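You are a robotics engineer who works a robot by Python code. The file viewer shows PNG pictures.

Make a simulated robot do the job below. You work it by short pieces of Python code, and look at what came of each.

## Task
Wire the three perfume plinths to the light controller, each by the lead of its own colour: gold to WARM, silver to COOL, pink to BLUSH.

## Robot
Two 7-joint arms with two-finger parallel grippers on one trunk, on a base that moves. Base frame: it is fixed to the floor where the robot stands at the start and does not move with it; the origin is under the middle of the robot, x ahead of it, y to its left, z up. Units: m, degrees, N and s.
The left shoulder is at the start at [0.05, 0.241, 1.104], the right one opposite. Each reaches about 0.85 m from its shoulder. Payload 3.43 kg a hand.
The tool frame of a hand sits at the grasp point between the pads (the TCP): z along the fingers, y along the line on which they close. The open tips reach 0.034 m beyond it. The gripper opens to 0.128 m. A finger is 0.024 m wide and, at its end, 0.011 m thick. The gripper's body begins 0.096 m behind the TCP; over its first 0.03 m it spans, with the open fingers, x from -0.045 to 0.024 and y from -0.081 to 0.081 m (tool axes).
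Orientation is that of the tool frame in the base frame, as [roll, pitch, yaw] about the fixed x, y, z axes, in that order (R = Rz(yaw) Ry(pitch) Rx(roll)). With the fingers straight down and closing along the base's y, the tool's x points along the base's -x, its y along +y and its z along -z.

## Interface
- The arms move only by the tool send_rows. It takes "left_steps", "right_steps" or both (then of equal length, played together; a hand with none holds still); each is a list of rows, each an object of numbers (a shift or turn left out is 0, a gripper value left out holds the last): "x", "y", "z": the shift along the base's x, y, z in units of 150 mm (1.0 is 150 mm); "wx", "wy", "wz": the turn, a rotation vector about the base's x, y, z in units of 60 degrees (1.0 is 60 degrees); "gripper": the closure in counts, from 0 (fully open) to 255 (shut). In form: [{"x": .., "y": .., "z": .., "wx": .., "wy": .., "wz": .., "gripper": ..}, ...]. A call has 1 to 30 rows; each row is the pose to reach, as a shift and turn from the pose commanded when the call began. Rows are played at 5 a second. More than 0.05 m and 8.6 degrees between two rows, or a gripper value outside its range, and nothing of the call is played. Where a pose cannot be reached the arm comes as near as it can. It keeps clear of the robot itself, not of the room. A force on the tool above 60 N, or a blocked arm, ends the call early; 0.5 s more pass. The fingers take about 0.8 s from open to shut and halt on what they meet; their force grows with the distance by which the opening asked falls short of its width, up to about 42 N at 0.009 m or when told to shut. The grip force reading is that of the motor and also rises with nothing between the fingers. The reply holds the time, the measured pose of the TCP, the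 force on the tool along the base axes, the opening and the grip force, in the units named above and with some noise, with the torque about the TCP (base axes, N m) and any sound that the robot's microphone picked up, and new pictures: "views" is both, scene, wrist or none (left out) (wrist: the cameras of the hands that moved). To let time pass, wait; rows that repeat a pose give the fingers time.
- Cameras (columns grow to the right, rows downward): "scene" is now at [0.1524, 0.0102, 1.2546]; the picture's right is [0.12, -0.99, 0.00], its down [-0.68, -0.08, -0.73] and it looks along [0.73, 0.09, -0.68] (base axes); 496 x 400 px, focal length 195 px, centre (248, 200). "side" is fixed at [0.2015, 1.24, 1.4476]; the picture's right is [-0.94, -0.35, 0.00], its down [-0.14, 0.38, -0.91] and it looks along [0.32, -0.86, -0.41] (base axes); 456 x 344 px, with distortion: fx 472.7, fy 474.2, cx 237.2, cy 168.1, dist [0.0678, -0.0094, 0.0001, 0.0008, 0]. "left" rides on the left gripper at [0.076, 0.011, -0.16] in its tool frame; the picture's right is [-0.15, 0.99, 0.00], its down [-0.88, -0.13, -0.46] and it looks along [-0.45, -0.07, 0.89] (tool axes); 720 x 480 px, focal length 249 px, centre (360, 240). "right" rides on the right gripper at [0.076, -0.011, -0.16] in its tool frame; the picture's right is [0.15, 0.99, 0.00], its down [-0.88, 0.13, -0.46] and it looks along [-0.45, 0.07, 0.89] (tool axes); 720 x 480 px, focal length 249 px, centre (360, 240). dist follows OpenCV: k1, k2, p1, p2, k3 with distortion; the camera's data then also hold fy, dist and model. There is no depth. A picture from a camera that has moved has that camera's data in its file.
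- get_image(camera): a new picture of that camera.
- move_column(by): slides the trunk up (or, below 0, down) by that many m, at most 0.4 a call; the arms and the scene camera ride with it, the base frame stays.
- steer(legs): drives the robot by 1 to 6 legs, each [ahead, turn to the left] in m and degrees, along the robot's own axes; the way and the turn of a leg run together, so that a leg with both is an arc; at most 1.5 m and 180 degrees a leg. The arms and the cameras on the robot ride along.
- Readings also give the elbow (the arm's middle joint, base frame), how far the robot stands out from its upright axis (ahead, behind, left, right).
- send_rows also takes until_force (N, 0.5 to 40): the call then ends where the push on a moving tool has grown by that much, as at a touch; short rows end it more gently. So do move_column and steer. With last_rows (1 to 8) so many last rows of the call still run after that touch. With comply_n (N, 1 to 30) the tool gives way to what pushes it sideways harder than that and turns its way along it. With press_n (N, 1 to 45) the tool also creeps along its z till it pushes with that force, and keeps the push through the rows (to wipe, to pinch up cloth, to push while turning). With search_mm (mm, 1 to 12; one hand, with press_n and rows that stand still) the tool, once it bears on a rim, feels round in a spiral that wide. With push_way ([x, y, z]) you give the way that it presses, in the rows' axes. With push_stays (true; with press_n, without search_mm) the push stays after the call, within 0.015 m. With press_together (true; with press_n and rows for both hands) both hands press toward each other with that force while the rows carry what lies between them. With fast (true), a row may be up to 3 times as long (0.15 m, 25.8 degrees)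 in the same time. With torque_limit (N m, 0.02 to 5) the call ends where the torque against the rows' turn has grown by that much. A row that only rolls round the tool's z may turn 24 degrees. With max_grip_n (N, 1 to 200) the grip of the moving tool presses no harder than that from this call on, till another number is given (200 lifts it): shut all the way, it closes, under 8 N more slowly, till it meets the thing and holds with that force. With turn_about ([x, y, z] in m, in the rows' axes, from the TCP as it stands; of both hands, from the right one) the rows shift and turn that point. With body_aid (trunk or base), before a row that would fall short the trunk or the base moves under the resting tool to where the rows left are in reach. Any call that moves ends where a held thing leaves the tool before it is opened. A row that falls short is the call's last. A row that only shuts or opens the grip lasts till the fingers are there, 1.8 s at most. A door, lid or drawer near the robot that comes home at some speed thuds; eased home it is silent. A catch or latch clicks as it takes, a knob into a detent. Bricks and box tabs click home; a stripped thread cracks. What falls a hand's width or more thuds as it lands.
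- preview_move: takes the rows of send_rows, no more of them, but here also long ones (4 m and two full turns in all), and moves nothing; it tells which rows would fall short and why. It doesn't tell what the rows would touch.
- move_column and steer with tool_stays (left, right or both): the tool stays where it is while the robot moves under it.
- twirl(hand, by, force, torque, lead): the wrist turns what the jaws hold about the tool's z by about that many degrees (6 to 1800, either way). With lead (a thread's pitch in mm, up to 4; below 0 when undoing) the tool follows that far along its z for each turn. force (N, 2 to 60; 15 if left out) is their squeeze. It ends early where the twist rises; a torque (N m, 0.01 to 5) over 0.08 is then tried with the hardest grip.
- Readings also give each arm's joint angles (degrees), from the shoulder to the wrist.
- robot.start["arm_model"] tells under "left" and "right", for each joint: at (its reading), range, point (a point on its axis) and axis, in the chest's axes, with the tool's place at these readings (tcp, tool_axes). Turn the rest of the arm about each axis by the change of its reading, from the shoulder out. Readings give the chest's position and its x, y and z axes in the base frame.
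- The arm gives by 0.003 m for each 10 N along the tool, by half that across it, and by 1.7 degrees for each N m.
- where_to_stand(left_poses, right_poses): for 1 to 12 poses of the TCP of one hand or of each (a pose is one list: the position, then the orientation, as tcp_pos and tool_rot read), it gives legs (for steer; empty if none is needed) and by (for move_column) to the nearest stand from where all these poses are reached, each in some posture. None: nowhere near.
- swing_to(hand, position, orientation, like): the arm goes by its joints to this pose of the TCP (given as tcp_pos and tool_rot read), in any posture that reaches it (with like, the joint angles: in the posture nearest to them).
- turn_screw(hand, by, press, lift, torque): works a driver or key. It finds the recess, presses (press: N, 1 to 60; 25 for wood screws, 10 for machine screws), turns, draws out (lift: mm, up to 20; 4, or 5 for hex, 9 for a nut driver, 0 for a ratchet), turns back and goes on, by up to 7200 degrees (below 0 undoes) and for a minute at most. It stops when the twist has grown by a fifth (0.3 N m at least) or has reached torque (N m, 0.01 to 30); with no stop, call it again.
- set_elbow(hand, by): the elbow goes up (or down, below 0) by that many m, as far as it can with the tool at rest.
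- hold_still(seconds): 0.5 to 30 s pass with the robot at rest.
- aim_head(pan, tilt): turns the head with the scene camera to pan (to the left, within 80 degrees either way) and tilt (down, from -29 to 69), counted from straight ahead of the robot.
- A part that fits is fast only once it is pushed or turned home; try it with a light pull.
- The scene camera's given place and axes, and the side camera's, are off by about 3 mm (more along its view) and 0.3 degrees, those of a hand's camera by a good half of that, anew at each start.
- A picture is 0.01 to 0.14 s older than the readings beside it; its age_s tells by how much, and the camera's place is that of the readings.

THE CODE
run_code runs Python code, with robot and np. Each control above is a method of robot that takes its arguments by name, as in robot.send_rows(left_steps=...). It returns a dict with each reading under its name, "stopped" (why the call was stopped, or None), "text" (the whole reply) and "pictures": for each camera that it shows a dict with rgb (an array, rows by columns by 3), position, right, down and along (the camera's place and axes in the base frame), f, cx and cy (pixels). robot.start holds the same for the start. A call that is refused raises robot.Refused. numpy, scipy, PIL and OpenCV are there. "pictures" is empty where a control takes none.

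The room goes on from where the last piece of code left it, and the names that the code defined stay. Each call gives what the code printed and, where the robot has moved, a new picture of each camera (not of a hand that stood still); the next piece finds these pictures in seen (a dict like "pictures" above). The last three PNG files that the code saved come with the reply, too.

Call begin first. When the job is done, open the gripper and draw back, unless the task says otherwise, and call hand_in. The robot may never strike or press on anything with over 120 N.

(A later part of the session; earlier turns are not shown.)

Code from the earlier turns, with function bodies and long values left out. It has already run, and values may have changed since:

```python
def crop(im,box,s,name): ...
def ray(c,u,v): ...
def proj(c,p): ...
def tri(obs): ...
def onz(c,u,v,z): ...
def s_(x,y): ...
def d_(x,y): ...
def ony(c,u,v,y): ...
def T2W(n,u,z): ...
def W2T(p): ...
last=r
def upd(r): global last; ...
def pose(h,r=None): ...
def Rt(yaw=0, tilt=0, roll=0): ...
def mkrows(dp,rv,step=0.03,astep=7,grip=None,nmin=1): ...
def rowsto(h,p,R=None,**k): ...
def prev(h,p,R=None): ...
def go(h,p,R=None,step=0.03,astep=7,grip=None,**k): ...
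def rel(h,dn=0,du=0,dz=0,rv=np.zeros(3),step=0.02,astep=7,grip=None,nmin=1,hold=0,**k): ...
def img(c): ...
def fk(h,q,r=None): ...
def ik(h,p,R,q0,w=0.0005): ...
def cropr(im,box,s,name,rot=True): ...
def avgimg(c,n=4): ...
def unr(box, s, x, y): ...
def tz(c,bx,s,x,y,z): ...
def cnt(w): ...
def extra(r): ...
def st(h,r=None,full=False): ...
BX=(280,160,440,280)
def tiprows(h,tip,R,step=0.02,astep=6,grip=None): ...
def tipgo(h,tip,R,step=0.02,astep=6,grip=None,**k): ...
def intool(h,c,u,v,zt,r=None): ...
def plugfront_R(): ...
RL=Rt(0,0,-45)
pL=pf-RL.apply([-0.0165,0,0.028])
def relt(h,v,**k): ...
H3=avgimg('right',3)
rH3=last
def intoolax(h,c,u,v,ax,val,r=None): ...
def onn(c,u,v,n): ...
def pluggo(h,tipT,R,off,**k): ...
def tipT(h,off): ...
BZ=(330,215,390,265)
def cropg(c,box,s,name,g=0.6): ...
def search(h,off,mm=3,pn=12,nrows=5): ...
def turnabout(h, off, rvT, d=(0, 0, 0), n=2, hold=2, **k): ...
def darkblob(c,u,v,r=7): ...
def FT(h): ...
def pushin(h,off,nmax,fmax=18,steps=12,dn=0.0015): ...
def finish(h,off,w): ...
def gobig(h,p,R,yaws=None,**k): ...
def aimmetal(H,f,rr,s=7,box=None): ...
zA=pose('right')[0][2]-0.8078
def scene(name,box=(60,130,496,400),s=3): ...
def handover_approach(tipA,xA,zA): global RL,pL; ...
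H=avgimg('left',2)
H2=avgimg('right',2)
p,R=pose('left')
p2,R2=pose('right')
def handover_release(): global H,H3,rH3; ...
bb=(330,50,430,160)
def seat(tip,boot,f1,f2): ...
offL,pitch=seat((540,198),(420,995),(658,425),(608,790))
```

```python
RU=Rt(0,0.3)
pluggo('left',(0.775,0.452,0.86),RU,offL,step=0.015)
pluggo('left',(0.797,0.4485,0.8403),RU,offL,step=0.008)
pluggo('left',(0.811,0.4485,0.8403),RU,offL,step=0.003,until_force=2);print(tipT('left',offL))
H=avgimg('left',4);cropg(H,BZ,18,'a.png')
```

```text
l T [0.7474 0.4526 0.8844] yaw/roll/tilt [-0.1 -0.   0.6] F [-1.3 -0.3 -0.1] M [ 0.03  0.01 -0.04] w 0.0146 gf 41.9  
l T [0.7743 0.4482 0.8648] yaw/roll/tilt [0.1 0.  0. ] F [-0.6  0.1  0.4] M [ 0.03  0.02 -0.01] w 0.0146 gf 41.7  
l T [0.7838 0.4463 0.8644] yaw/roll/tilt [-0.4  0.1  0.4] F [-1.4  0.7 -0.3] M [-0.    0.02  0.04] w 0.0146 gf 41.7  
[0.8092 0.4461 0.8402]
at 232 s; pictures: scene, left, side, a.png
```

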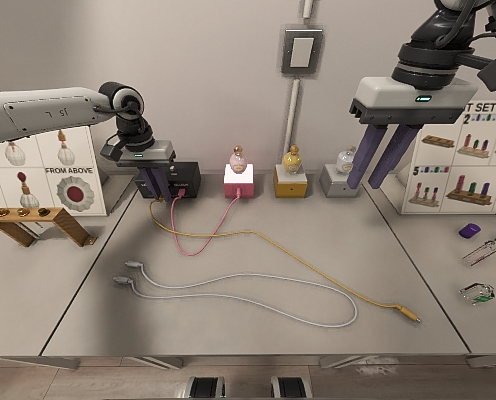

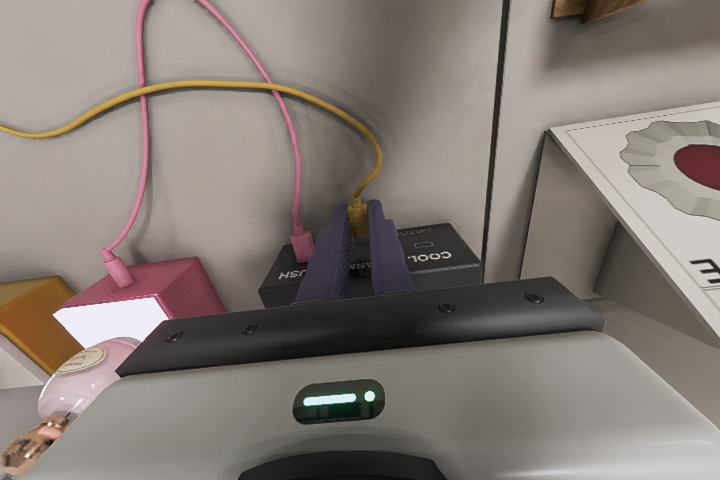

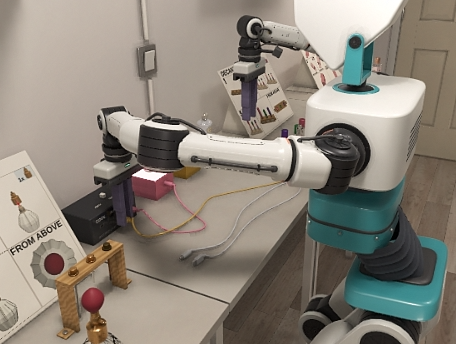

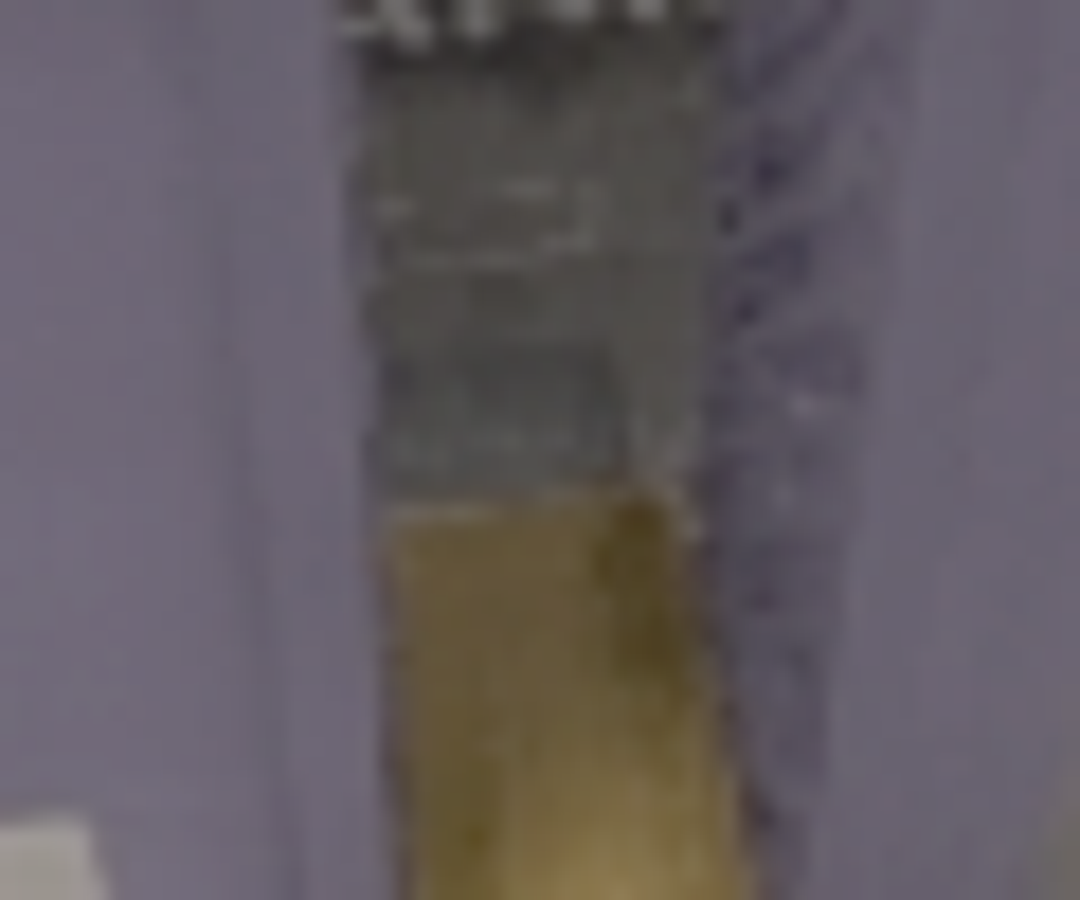

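```python
def settle(h,off,u,z,n=4,tol=0.0005):
    for i in range(n):
        t=tipT(h,off);du=u-t[1];dz=z-t[2]
        if abs(du)<tol and abs(dz)<tol:break
        rel(h,du=0.7*du if abs(du)>=tol else 0,dz=0.7*dz if abs(dz)>=tol else 0,hold=2)
    print('settled',tipT(h,off))
settle('left',offL,0.4483,0.8403)
r=rel('left',dn=0.014,step=0.001,until_force=3);print(tipT('left',offL))
r=upd(robot.hold_still(seconds=0.6));st('left');print(tipT('left',offL))
H=avgimg('left',4);cropg(H,BZ,18,'a.png')
```

```text
l T [0.7851 0.4497 0.8657] yaw/roll/tilt [-0.4  0.1  0.4] F [-0.5 -0.2 -0.2] M [-0.03  0.02  0.  ] w 0.0146 gf 42.3  
l T [0.7847 0.449  0.8629] yaw/roll/tilt [-0.4  0.1  0.4] F [-0.6 -0.1  0.7] M [-0.01  0.01  0.  ] w 0.0146 gf 42.2  
l T [0.7871 0.4484 0.8638] yaw/roll/tilt [-0.4  0.1  0.4] F [ 1.1 -0.2 -0.4] M [-0.01  0.02 -0.02] w 0.0146 gf 41.7  
l T [0.7857 0.4477 0.8654] yaw/roll/tilt [-0.4  0.1  0.4] F [-0.4  0.7  0. ] M [-0.03 -0.    0.03] w 0.0146 gf 41.7  
settled [0.8111 0.4475 0.8412]
l T [0.792  0.4491 0.8653] yaw/roll/tilt [-0.4  0.1  0.4] F [-0.6  0.2  0.2] M [0.01 0.01 0.01] w 0.0146 gf 41.5 STOP stopped in row 9 (left hand): the force on the tool changed by as much as was asked; the commanded pose now li 
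[0.8174 0.4489 0.8411]
l T [0.7919 0.4492 0.8654] yaw/roll/tilt [-0.4 -0.1  0.3] F [-0.3  0.4  0.2] M [ 0.    0.07 -0.02] w 0.0146 gf 42.0  
[0.8172 0.4489 0.8412]
at 238 s; pictures: scene, left, side, a.png
```

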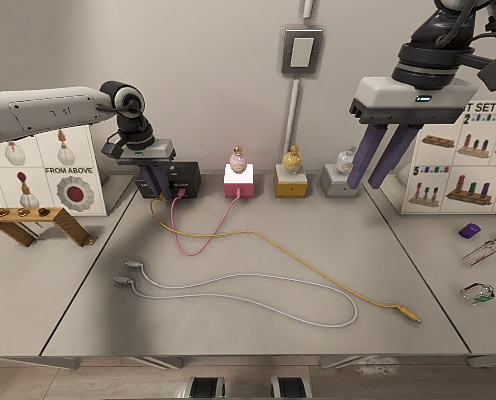

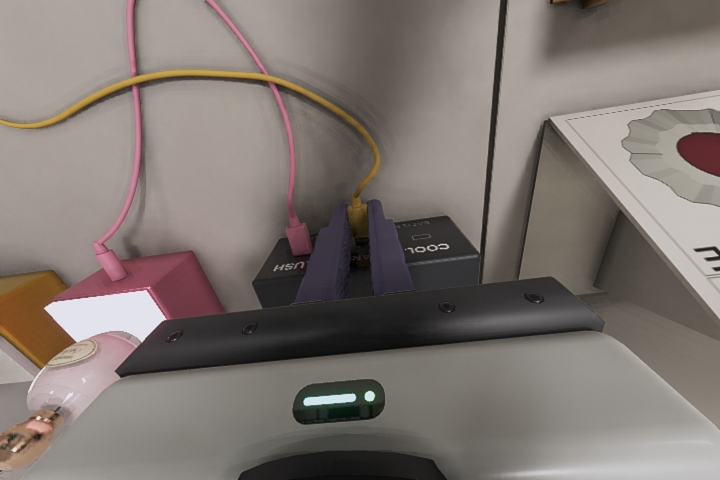

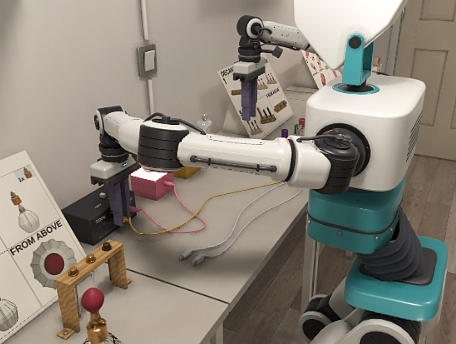

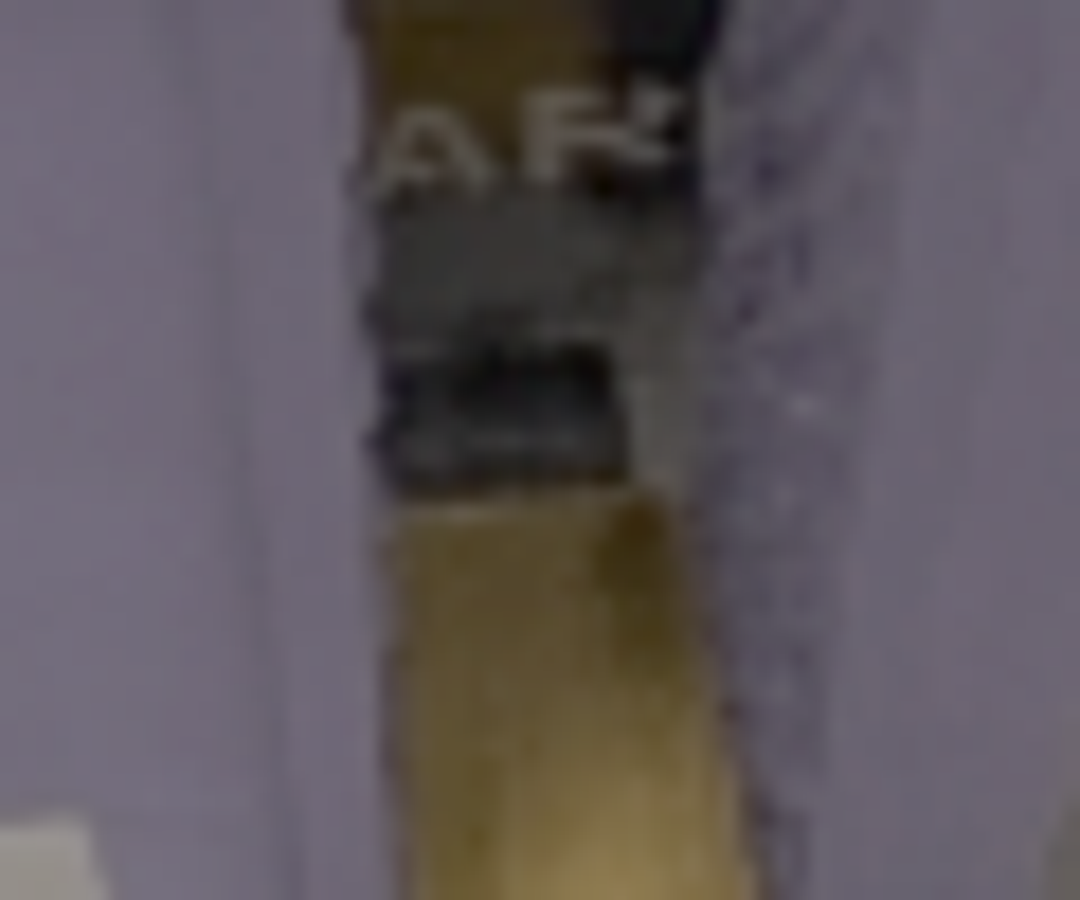

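```python
r=search('left',offL,mm=3,pn=10)
H=avgimg('left',4);cropg(H,BZ,18,'a.png')
```

```text
l T [0.7996 0.4474 0.8653] yaw/roll/tilt [-0.2  0.5 -2.6] F [-3.9  0.2  2.2] M [0.06 0.06 0.04] w 0.0146 gf 42.0 STOP stopped in row 5 (left hand): it sank and bears again, or is held from two sides; the commanded pose is now th 
stopped in row 5 (left hand): it sank and bears again, or is held from two sides; the commanded pose is now the measured one
  >> the left tool went since the first touch: [0.0053, -0.0019, 0.0008]
[0.8236 0.4475 0.8398]
at 250 s; pictures: scene, left, side, a.png
```

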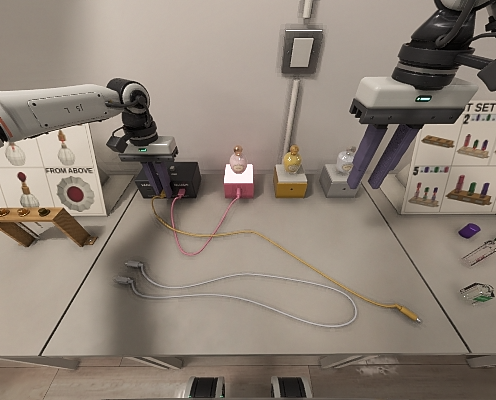

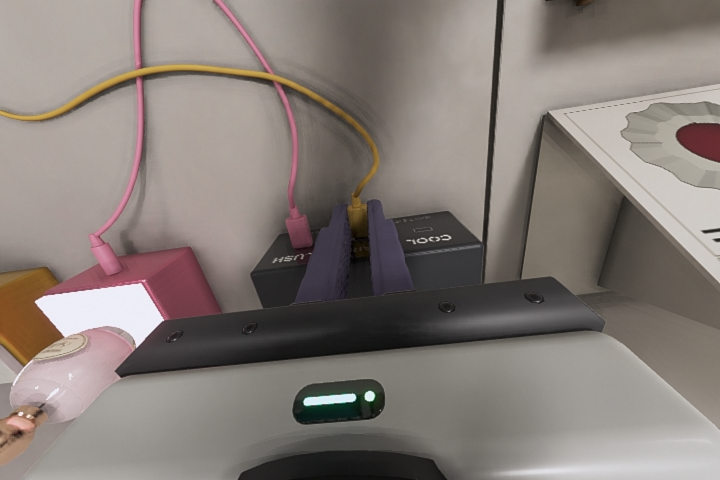

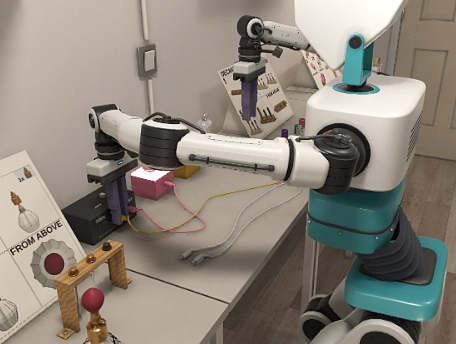

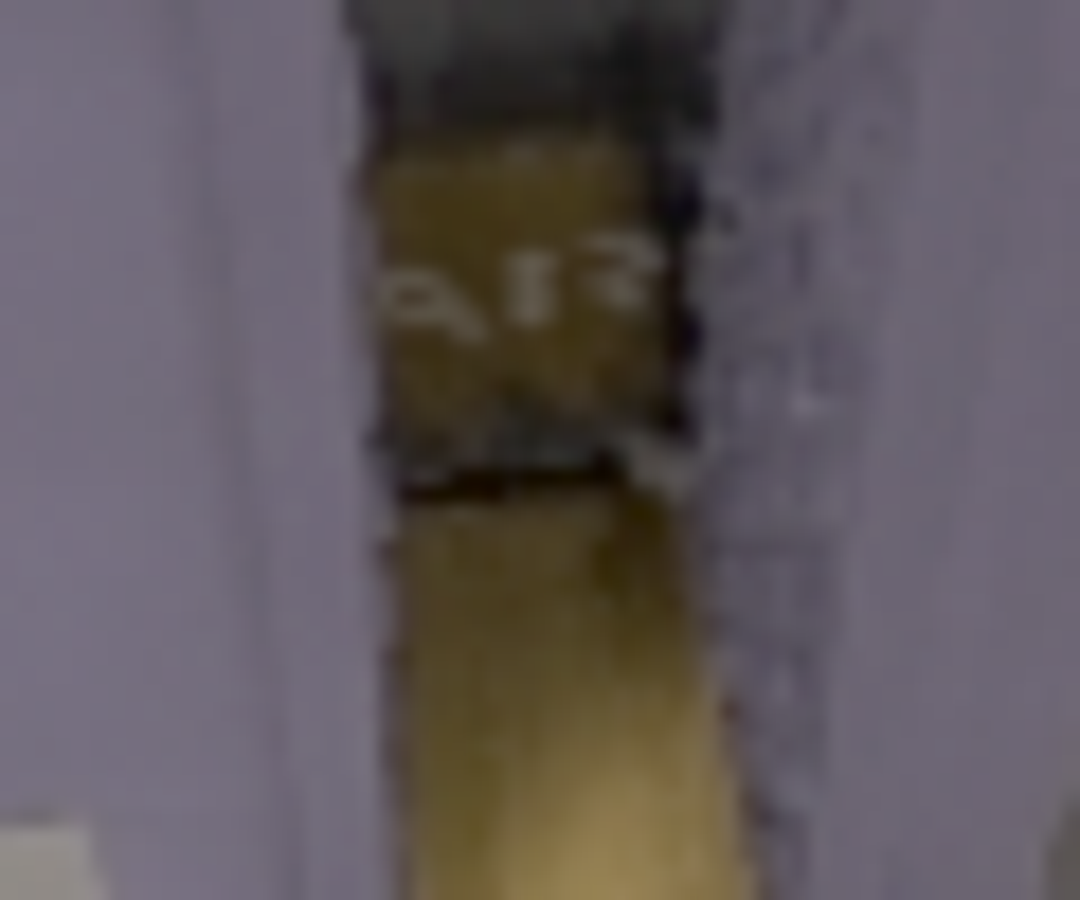

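```python
turnabout('left',offL,(-0.4,-3.0,0.1),d=(0.0015,0,0))
sn=pushin('left',offL,0.829);print(sn)
H=avgimg('left',4);cropg(H,BZ,18,'a.png')
```

```text
l T [0.7991 0.4482 0.865 ] yaw/roll/tilt [-0.2  0.2  0.2] F [-6.5  0.8  3.3] M [0.02 0.11 0.06] w 0.0146 gf 42.3  
    [0.8244 0.4482 0.8407]
l T [0.7991 0.4482 0.8649] yaw/roll/tilt [-0.2  0.2  0.3] F [-8.   2.   4.3] M [0.03 0.11 0.02] w 0.0146 gf 41.9  
    [0.8244 0.4482 0.8407]
l T [0.8007 0.4477 0.8648] yaw/roll/tilt [-0.3  0.1  0.1] F [-9.8 -0.7  2.3] M [ 0.03  0.21 -0.04] w 0.0146 gf 42.1  
  >> heard: snap
    [0.826  0.4476 0.8405]
True
at 253 s; pictures: scene, side, a.png
```

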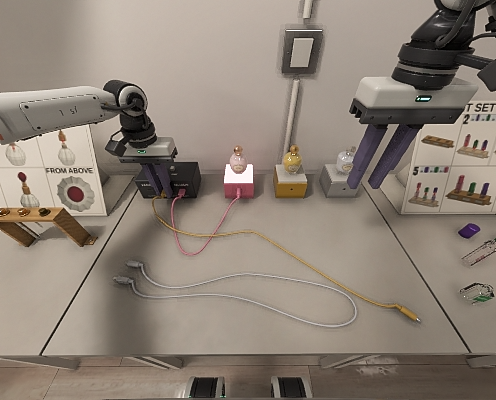

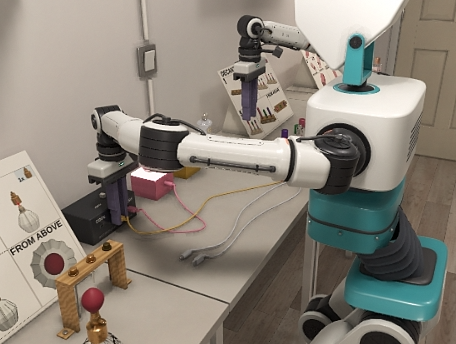

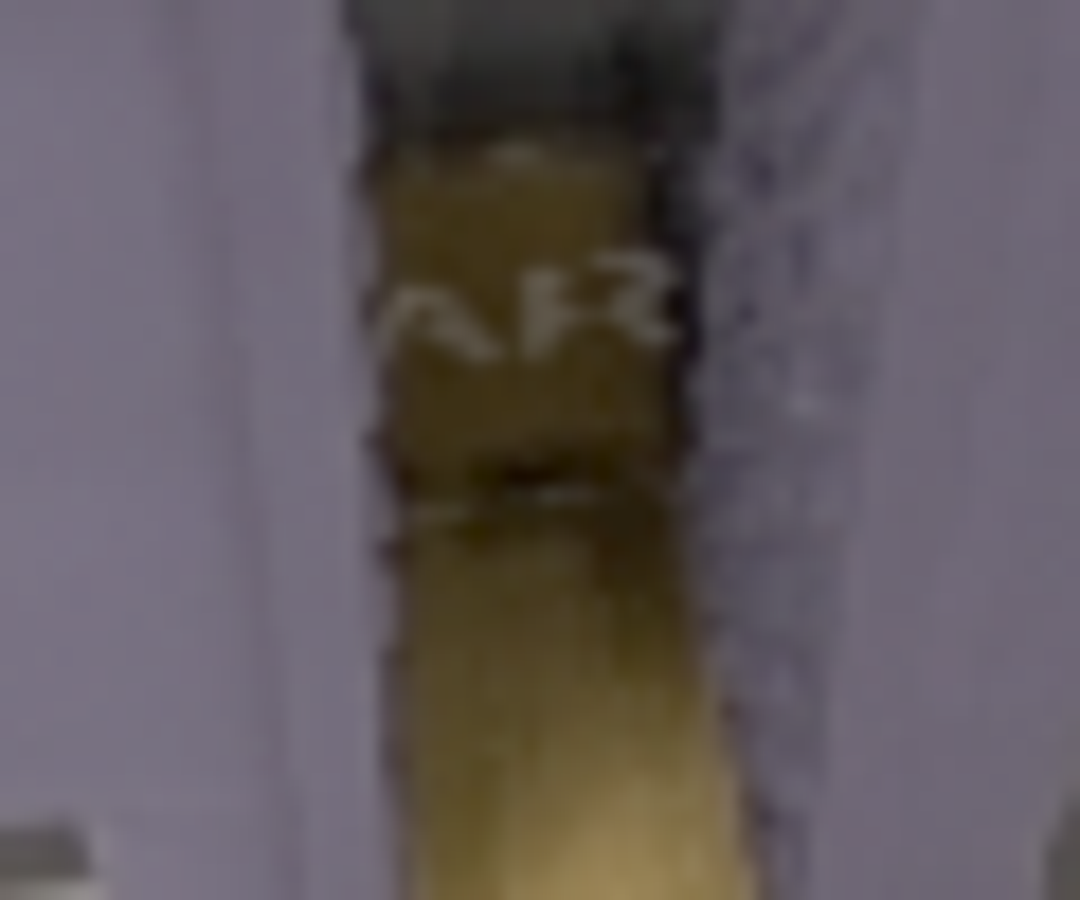

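```python
finish('left',offL,0.025)
rel('left',dz=0.04)
go('left',T2W(0.70,0.48,1.0),Rt(0,10))
c=scene('a.png')
print(W2T(onz(c,411,316,0.806)))
go('right',T2W(0.55,-0.07,0.98),Rt(-70,0))
go('right',T2W(0.485,-0.11,0.93),Rt(-135,0),grip=cnt(0.03))
go('right',T2W(0.485,-0.11,0.865),Rt(-135,0))
H=avgimg('right',3);cropr(H['rgb'],BX,7,'b.png')
```

```text
l T [0.802  0.4471 0.8636] yaw/roll/tilt [-0.3 -0.   0. ] F [-10.5  -0.5   2.6] M [-0.01  0.21  0.01] w 0.0146 gf 41.9  
    [0.8272 0.447  0.8392]
l T [0.8019 0.447  0.8635] yaw/roll/tilt [-0.3  0.   0.3] F [-4.7  0.7  0.4] M [0.02 0.17 0.05] w 0.0146 gf 41.8  
    [0.8272 0.4469 0.8393]
l T [0.8018 0.4471 0.8634] yaw/roll/tilt [-0.3  0.   0.5] F [-2.5 -0.8 -0.1] M [ 0.    0.09 -0.01] w 0.0146 gf 42.2  
    [0.8272 0.447  0.8393]
l T [0.8017 0.4472 0.8634] yaw/roll/tilt [-0.3 -0.1  0.7] F [ 1.6 -1.5 -0.4] M [-0.04  0.02 -0.04] w 0.0146 gf 41.8  
    [0.8272 0.447  0.8394]
l T [0.8016 0.4471 0.8633] yaw/roll/tilt [-0.1  0.   0.9] F [ 3.8 -1.5 -0.5] M [-0.04 -0.    0.  ] w 0.0146 gf 41.9  
    [0.8272 0.447  0.8393]
l T [0.8017 0.4471 0.8634] yaw/roll/tilt [-0.2  0.1  0.8] F [ 2.6 -0.6 -0.3] M [-0.06  0.01 -0.01] w 0.0146 gf 41.9  
    [0.8272 0.4471 0.8394]
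l T [0.7997 0.4484 0.8645] yaw/roll/tilt [-0.2  0.1  0.8] F [ 0.1 -0.1  0. ] M [0.01 0.01 0.01] w 0.0248 gf 0.0  
l T [0.7988 0.4481 0.8653] yaw/roll/tilt [-0.2  0.1  0.8] F [-0.5  0.  -0.4] M [-0.02 -0.    0.01] w 0.0248 gf 0.0  
l T [0.7994 0.4473 0.8883] yaw/roll/tilt [-0.2 -0.1  0.7] F [-0.4 -0.1  0.9] M [-0.01  0.01 -0.01] w 0.0248 gf 0.2  
l T [0.7769 0.447  0.9291] yaw/roll/tilt [-0.2 -0.1  0.7] F [-0.6 -0.1  1. ] M [0.02 0.01 0.02] w 0.0248 gf 0.0  
l T [0.7787 0.4465 0.9697] yaw/roll/tilt [-0.2  0.   0.7] F [ 0.3 -0.4  0.3] M [ 0.01 -0.02 -0.02] w 0.0248 gf 0.2  
l T [0.7011 0.4796 1.0005] yaw/roll/tilt [ 0.2  0.1 10.1] F [ 0.7 -0.5  0.8] M [ 0.    0.   -0.01] w 0.0248 gf 0.1  
[ 0.4831 -0.115   0.806 ]
r T [ 0.5511 -0.068   0.9793] yaw/roll/tilt [-70.3   0.   -0. ] F [-0.7  1.   0. ] M [ 0.01  0.03 -0.01] w 0.0301 gf 0.0  
r T [ 0.484  -0.1138  0.9294] yaw/roll/tilt [-1.348e+02 -4.000e-01  1.000e-01] F [ 0.3 -0.1  1. ] M [ 0.   -0.01  0.  ] w 0.0301 gf 0.0  
r T [ 0.488  -0.1093  0.8851] yaw/roll/tilt [-1.349e+02 -3.000e-01  1.000e-01] F [-0.1 -0.1 -0.1] M [0.   0.   0.01] w 0.0301 gf 0.1  
  >> right hand out of reach, approached as far as the arm can: row 3 (row 3: joint 4 at its end (1 is at the shoulder); short by 0.021 m and 0.0 degrees)
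at 270 s; pictures: scene, right, left, side, a.png, b.png
```

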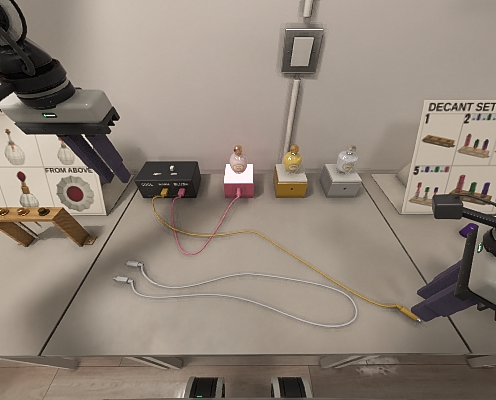

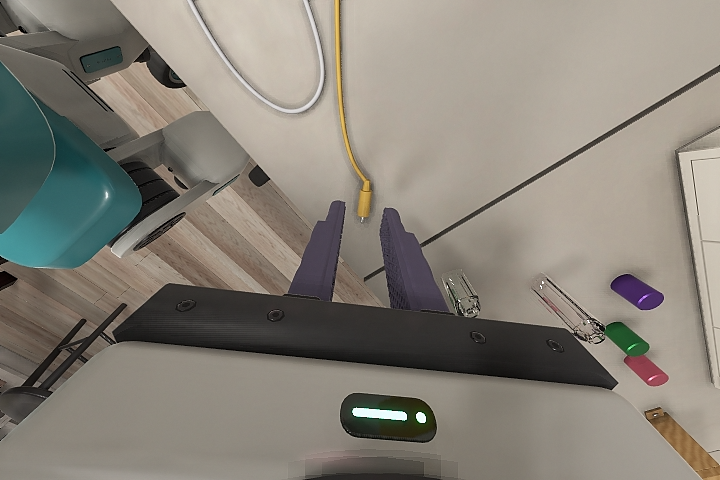

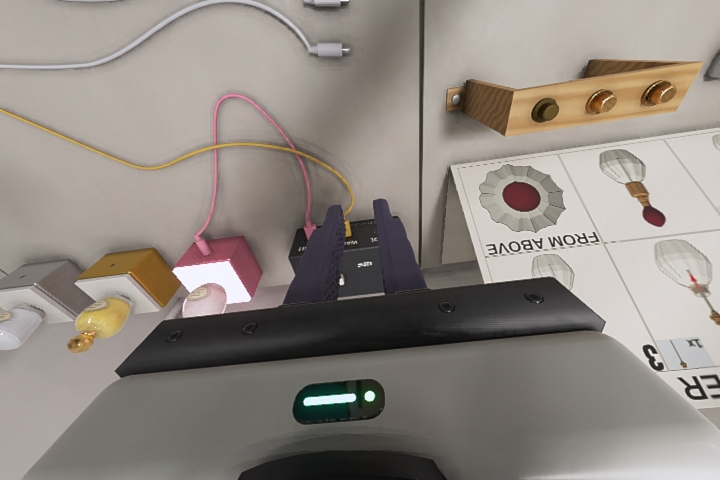

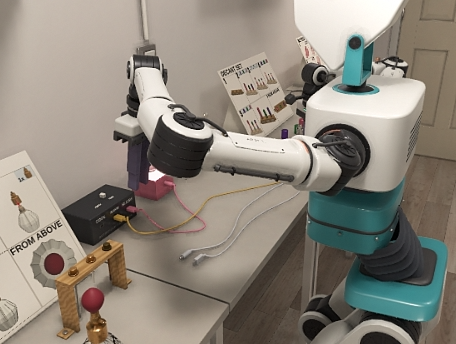

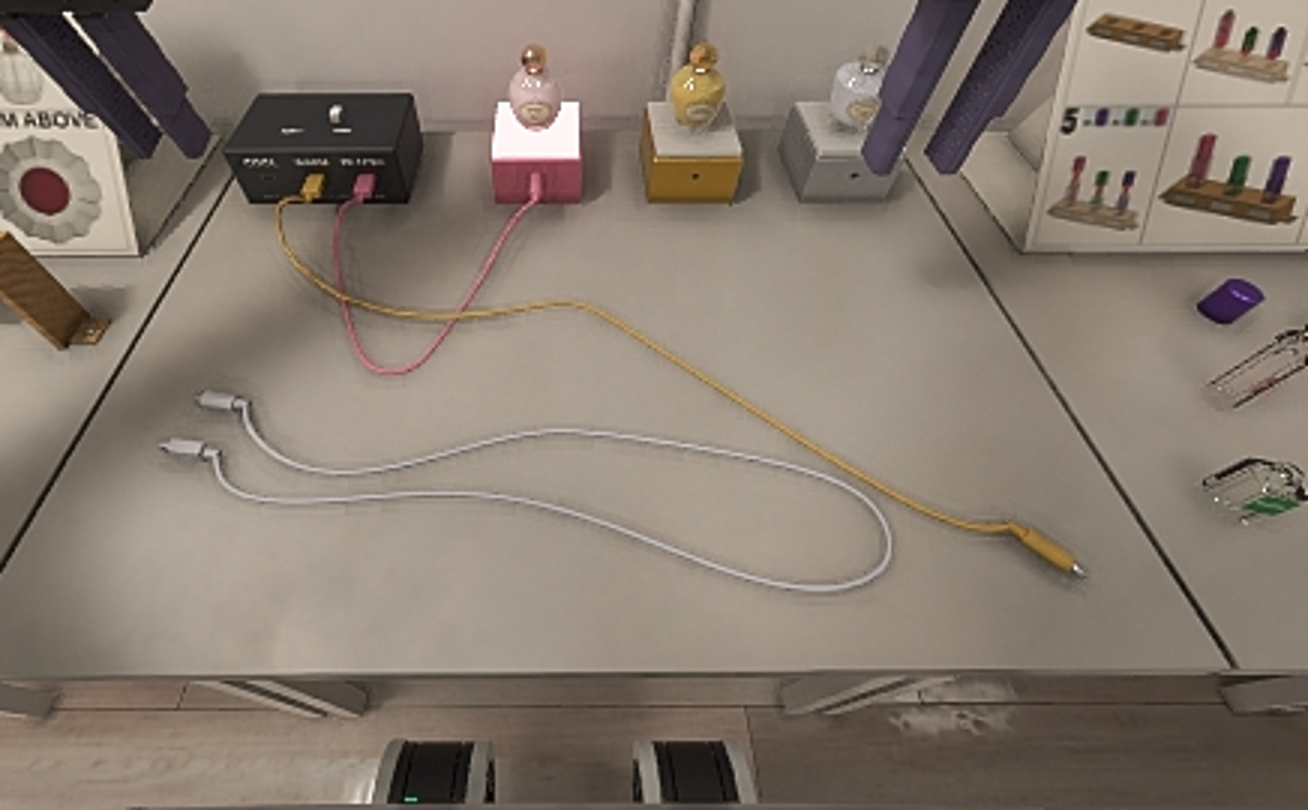

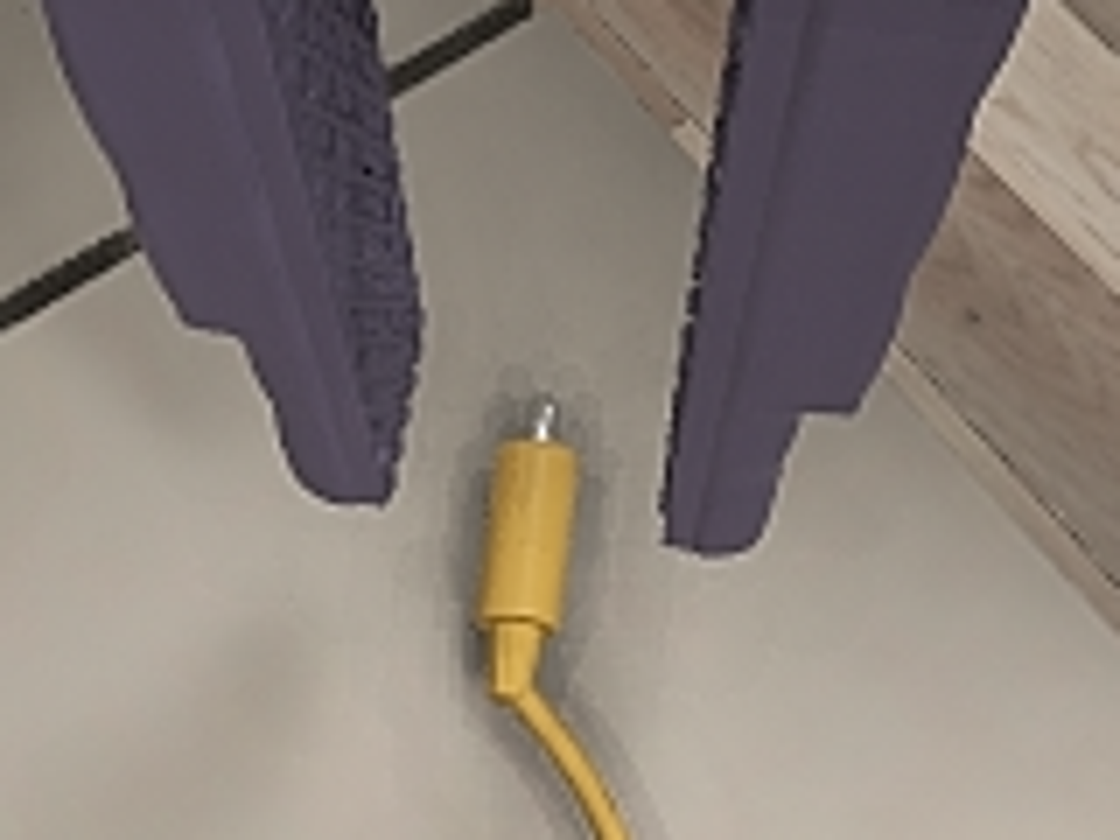

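```python
a=tz(H,BX,7,538,453,0.8055);b=tz(H,BX,7,518,627,0.8055);print(a,b)
yaw=np.degrees(np.arctan2(a[1]-b[1],a[0]-b[0]));print(yaw,np.linalg.norm(a-b))
r=upd(robot.move_column(by=0.09,tool_stays='right'));st('right',full=True);st('left');extra(r);print(r['chest position'])
def aimbarrel(a,yaw):
    ax=np.array([np.cos(np.radians(yaw)),np.sin(np.radians(yaw))]);lf=np.array([-ax[1],ax[0]])
    c=a[:2]-ax*0.0168-lf*0.0015
    R=Rt(yaw,3)
    print(prev('right',T2W(c[0],c[1],0.8015)-R.apply([0,0,0.034]),R))
    tipgo('right',T2W(c[0],c[1],0.82),R,step=0.01,grip=cnt(0.03))
    tipgo('right',T2W(c[0],c[1],0.802),R,step=0.004,until_force=3)
aimbarrel(a,yaw)
st('right',full=True)
H=avgimg('right',3);cropr(H['rgb'],BX,7,'a.png')
```

```text
[ 0.4795 -0.127   0.8055] [ 0.4971 -0.1075  0.8055]
-132.0682760799745 0.02626804141918465
r T [ 0.4876 -0.11    0.8854] yaw/roll/tilt [-134.8   -0.3    0.2] F [-0.  -0.8 -0.6] M [ 0.04  0.03 -0.02] w 0.0301 gf 0.0  q [ 112.   88. -110.  144.  -87.   91.   11.] elb [ 0.31 -0.35  1.12]
l T [0.6998 0.4797 1.0251] yaw/roll/tilt [0.1 0.1 9.9] F [-0.3 -0.5 -0.6] M [ 0.    0.   -0.04] w 0.0248 gf 0.0  
  >> right hand out of reach, approached as far as the arm can: row 1
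[0.2451, 0.1789, 1.1124]
every row is in reach
r T [ 0.4908 -0.1109  0.8555] yaw/roll/tilt [-132.     0.     3.4] F [ 0.5 -0.   0.3] M [ 0.   -0.02 -0.01] w 0.0301 gf 0.1  
    tip [ 0.4894 -0.1124  0.8216]
r T [ 0.4913 -0.1138  0.8355] yaw/roll/tilt [-1.321e+02 -1.000e-01  2.600e+00] F [-0.  -0.6 -0.4] M [-0.    0.01  0.02] w 0.0301 gf 0.1  
    tip [ 0.4902 -0.1149  0.8015]
r T [ 0.4913 -0.1138  0.8355] yaw/roll/tilt [-1.321e+02 -1.000e-01  2.600e+00] F [-0.  -0.6 -0.4] M [-0.    0.01  0.02] w 0.0301 gf 0.1  q [ 104.   84. -115.  142.  -98.   84.    9.] elb [ 0.32 -0.35  1.11]
at 274 s; pictures: scene, right, left, side, a.png
```

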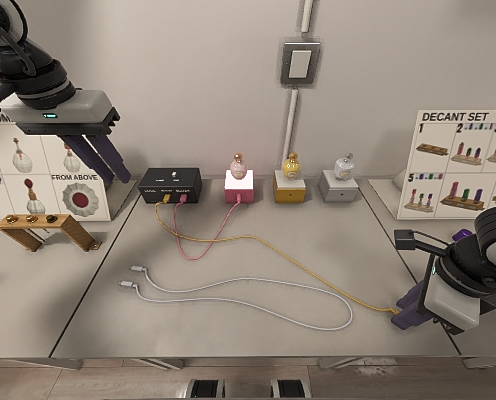

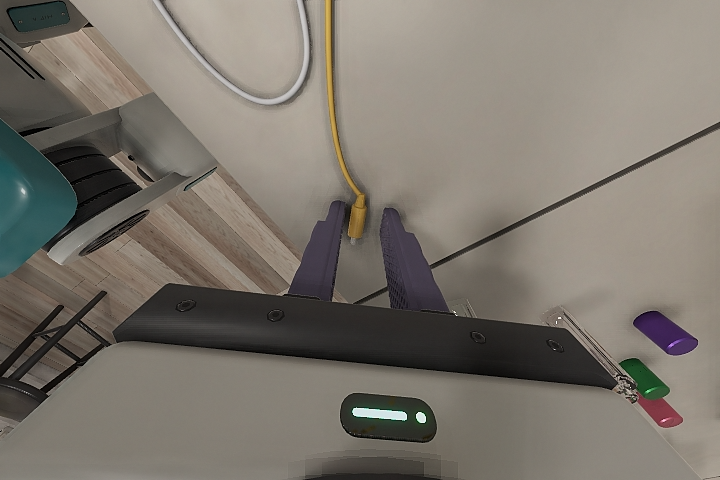

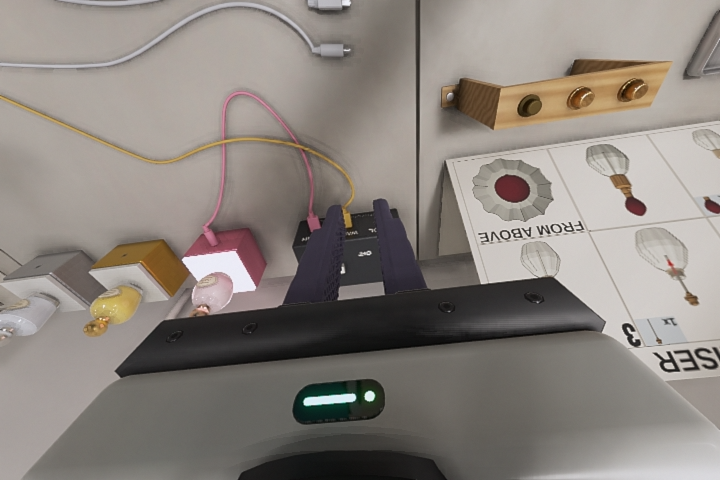

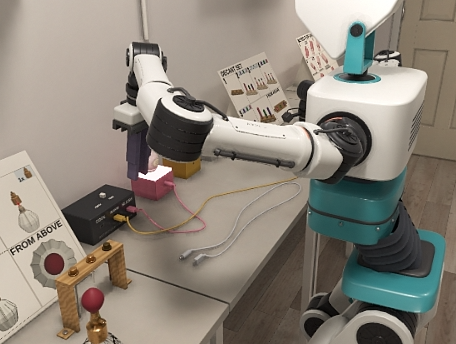

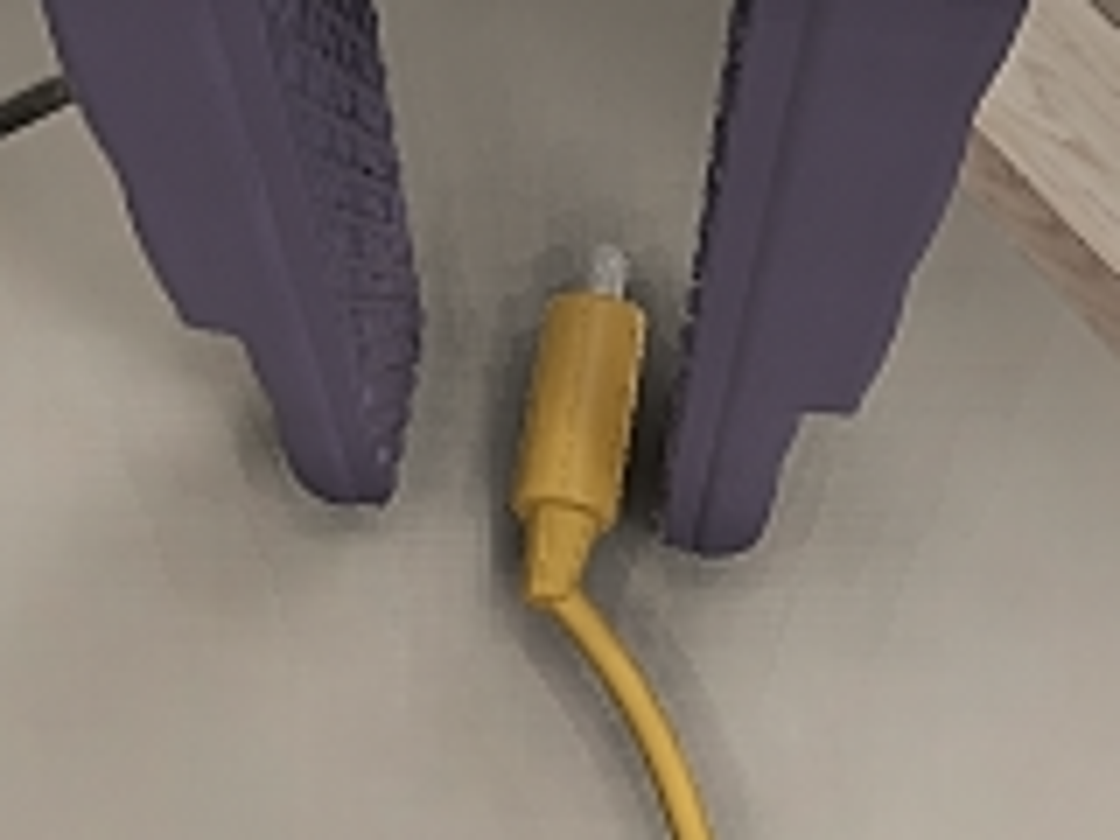

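```python
a=onz(H,*unr(BX,7,597,312),0.8055);p,R=pose('right');o=R.inv().apply(a-p);print(o)
relt('right',[o[0]+0.0185,o[1]-0.002,0.0008],step=0.002,until_force=3)
rel('right',grip=255,hold=4,max_grip_n=200)
pg,Rg=pose('right')
H=avgimg('right',3);cropr(H['rgb'],BX,7,'a.png')
rel('right',dn=0.01,dz=0.03,step=0.01)
H1=avgimg('right',3);cropr(H1['rgb'],BX,7,'b.png')
```

```text
[-0.01653233 -0.00103834  0.0307835 ]
r T [ 0.4905 -0.1096  0.8354] yaw/roll/tilt [-1.32e+02  1.00e-01  2.70e+00] F [-0.6 -0.2  0.3] M [-0.02  0.01  0.01] w 0.0301 gf 0.0  
r T [ 0.4904 -0.1096  0.8352] yaw/roll/tilt [-1.32e+02  1.00e-01  2.70e+00] F [ 0.7  0.1 -0.3] M [-0.02 -0.01  0.01] w 0.0104 gf 42.2  
r T [ 0.5002 -0.1101  0.8641] yaw/roll/tilt [-132.     0.     2.7] F [ 0.   0.  -0.2] M [-0.02 -0.01 -0.02] w 0.0104 gf 41.7
at 277 s; pictures: scene, right, side, a.png, b.png
```

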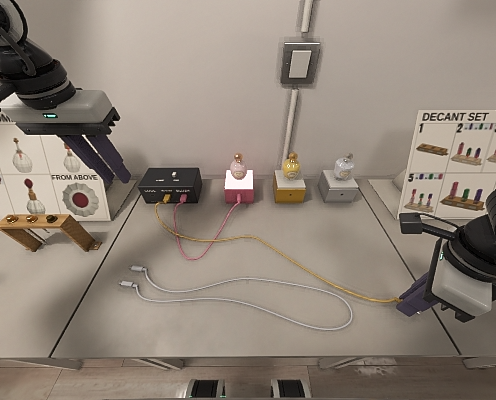

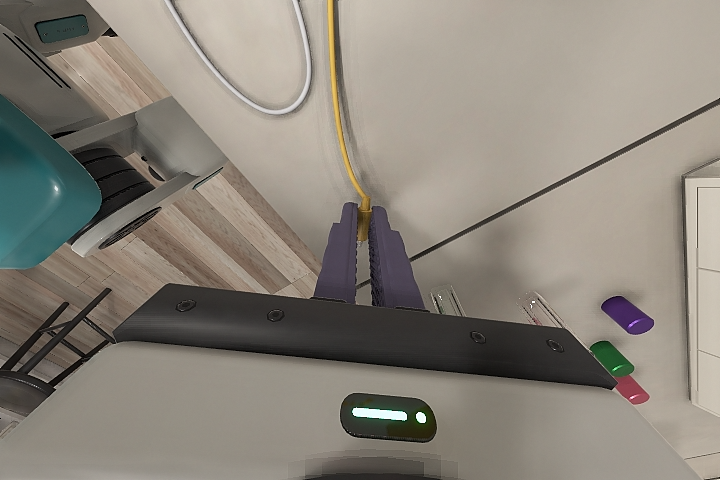

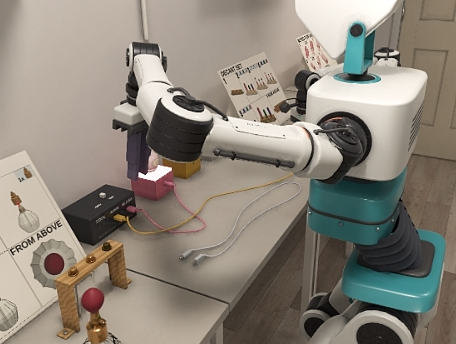

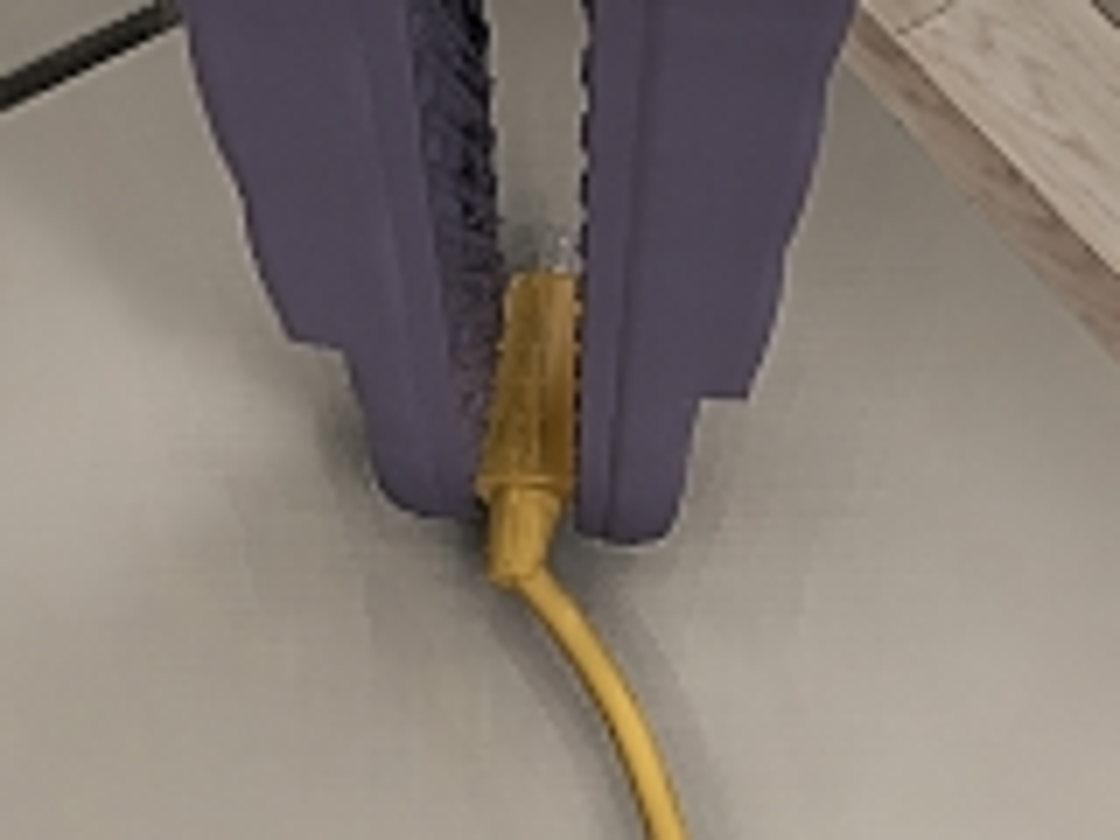

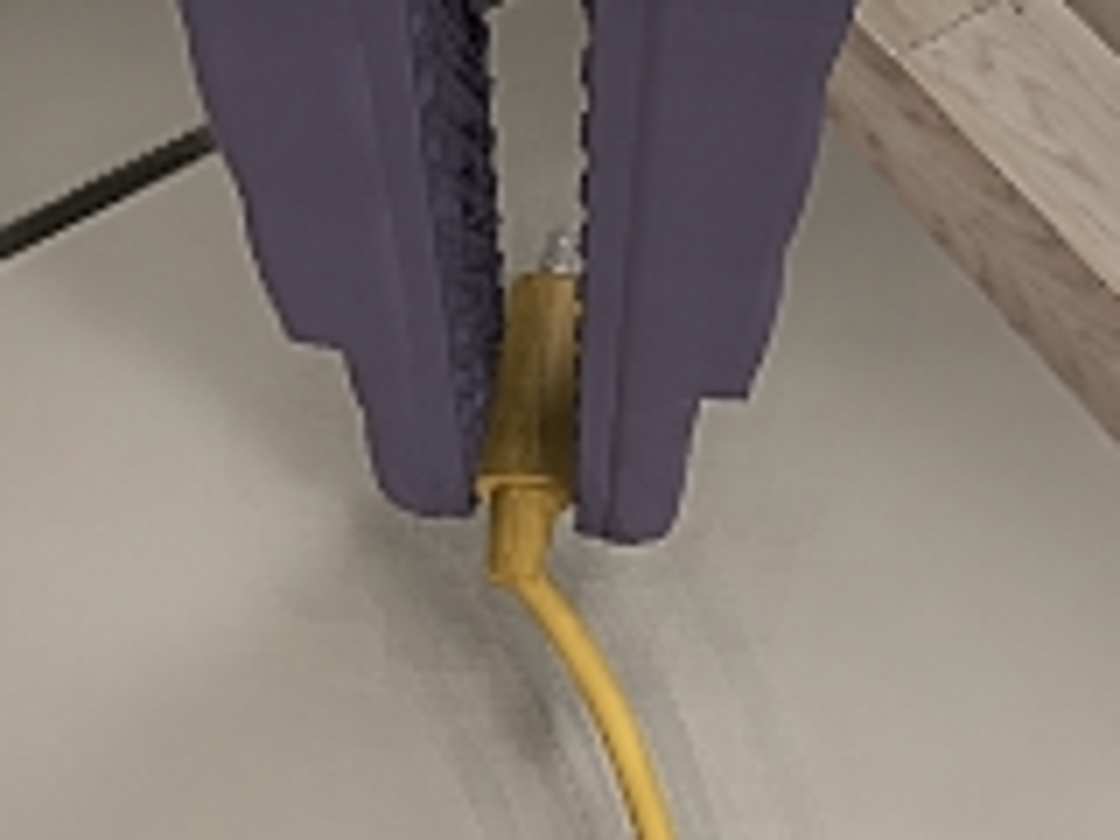

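```python
tw=onz(H,*unr(BX,7,570,228),0.8055);offR=Rg.inv().apply(tw-pg);print(offR);offR[1]=0
go('right',T2W(0.55,-0.10,0.89),Rt(-85,2.7),step=0.012,astep=4)
go('right',T2W(0.61,-0.05,0.90),Rt(-35,2.7),step=0.012,astep=4)
scene('a.png')
go('right',T2W(0.71,0.05,0.89),Rt(0,2.7),step=0.012,astep=4)
scene('b.png')
H=avgimg('right',3);cropr(H['rgb'],(280,180,440,300),7,'c.png')
```

```text
[-0.02696218  0.0025956   0.03100909]
r T [ 0.5502 -0.1002  0.8918] yaw/roll/tilt [-85.4   0.2   2.7] F [-0.2 -0.  -0.9] M [ 0.03 -0.01 -0.01] w 0.0104 gf 41.5  
r T [ 0.611  -0.05    0.8989] yaw/roll/tilt [-35.   -0.2   2.6] F [-0.1  0.2 -0.6] M [-0.02  0.01  0.01] w 0.0104 gf 42.3  
r T [0.7071 0.0505 0.89  ] yaw/roll/tilt [0.2 0.  2.9] F [-0.8  0.7 -0.2] M [-0.02  0.05  0.  ] w 0.0104 gf 41.9
at 286 s; pictures: scene, right, side, a.png, b.png, c.png
```

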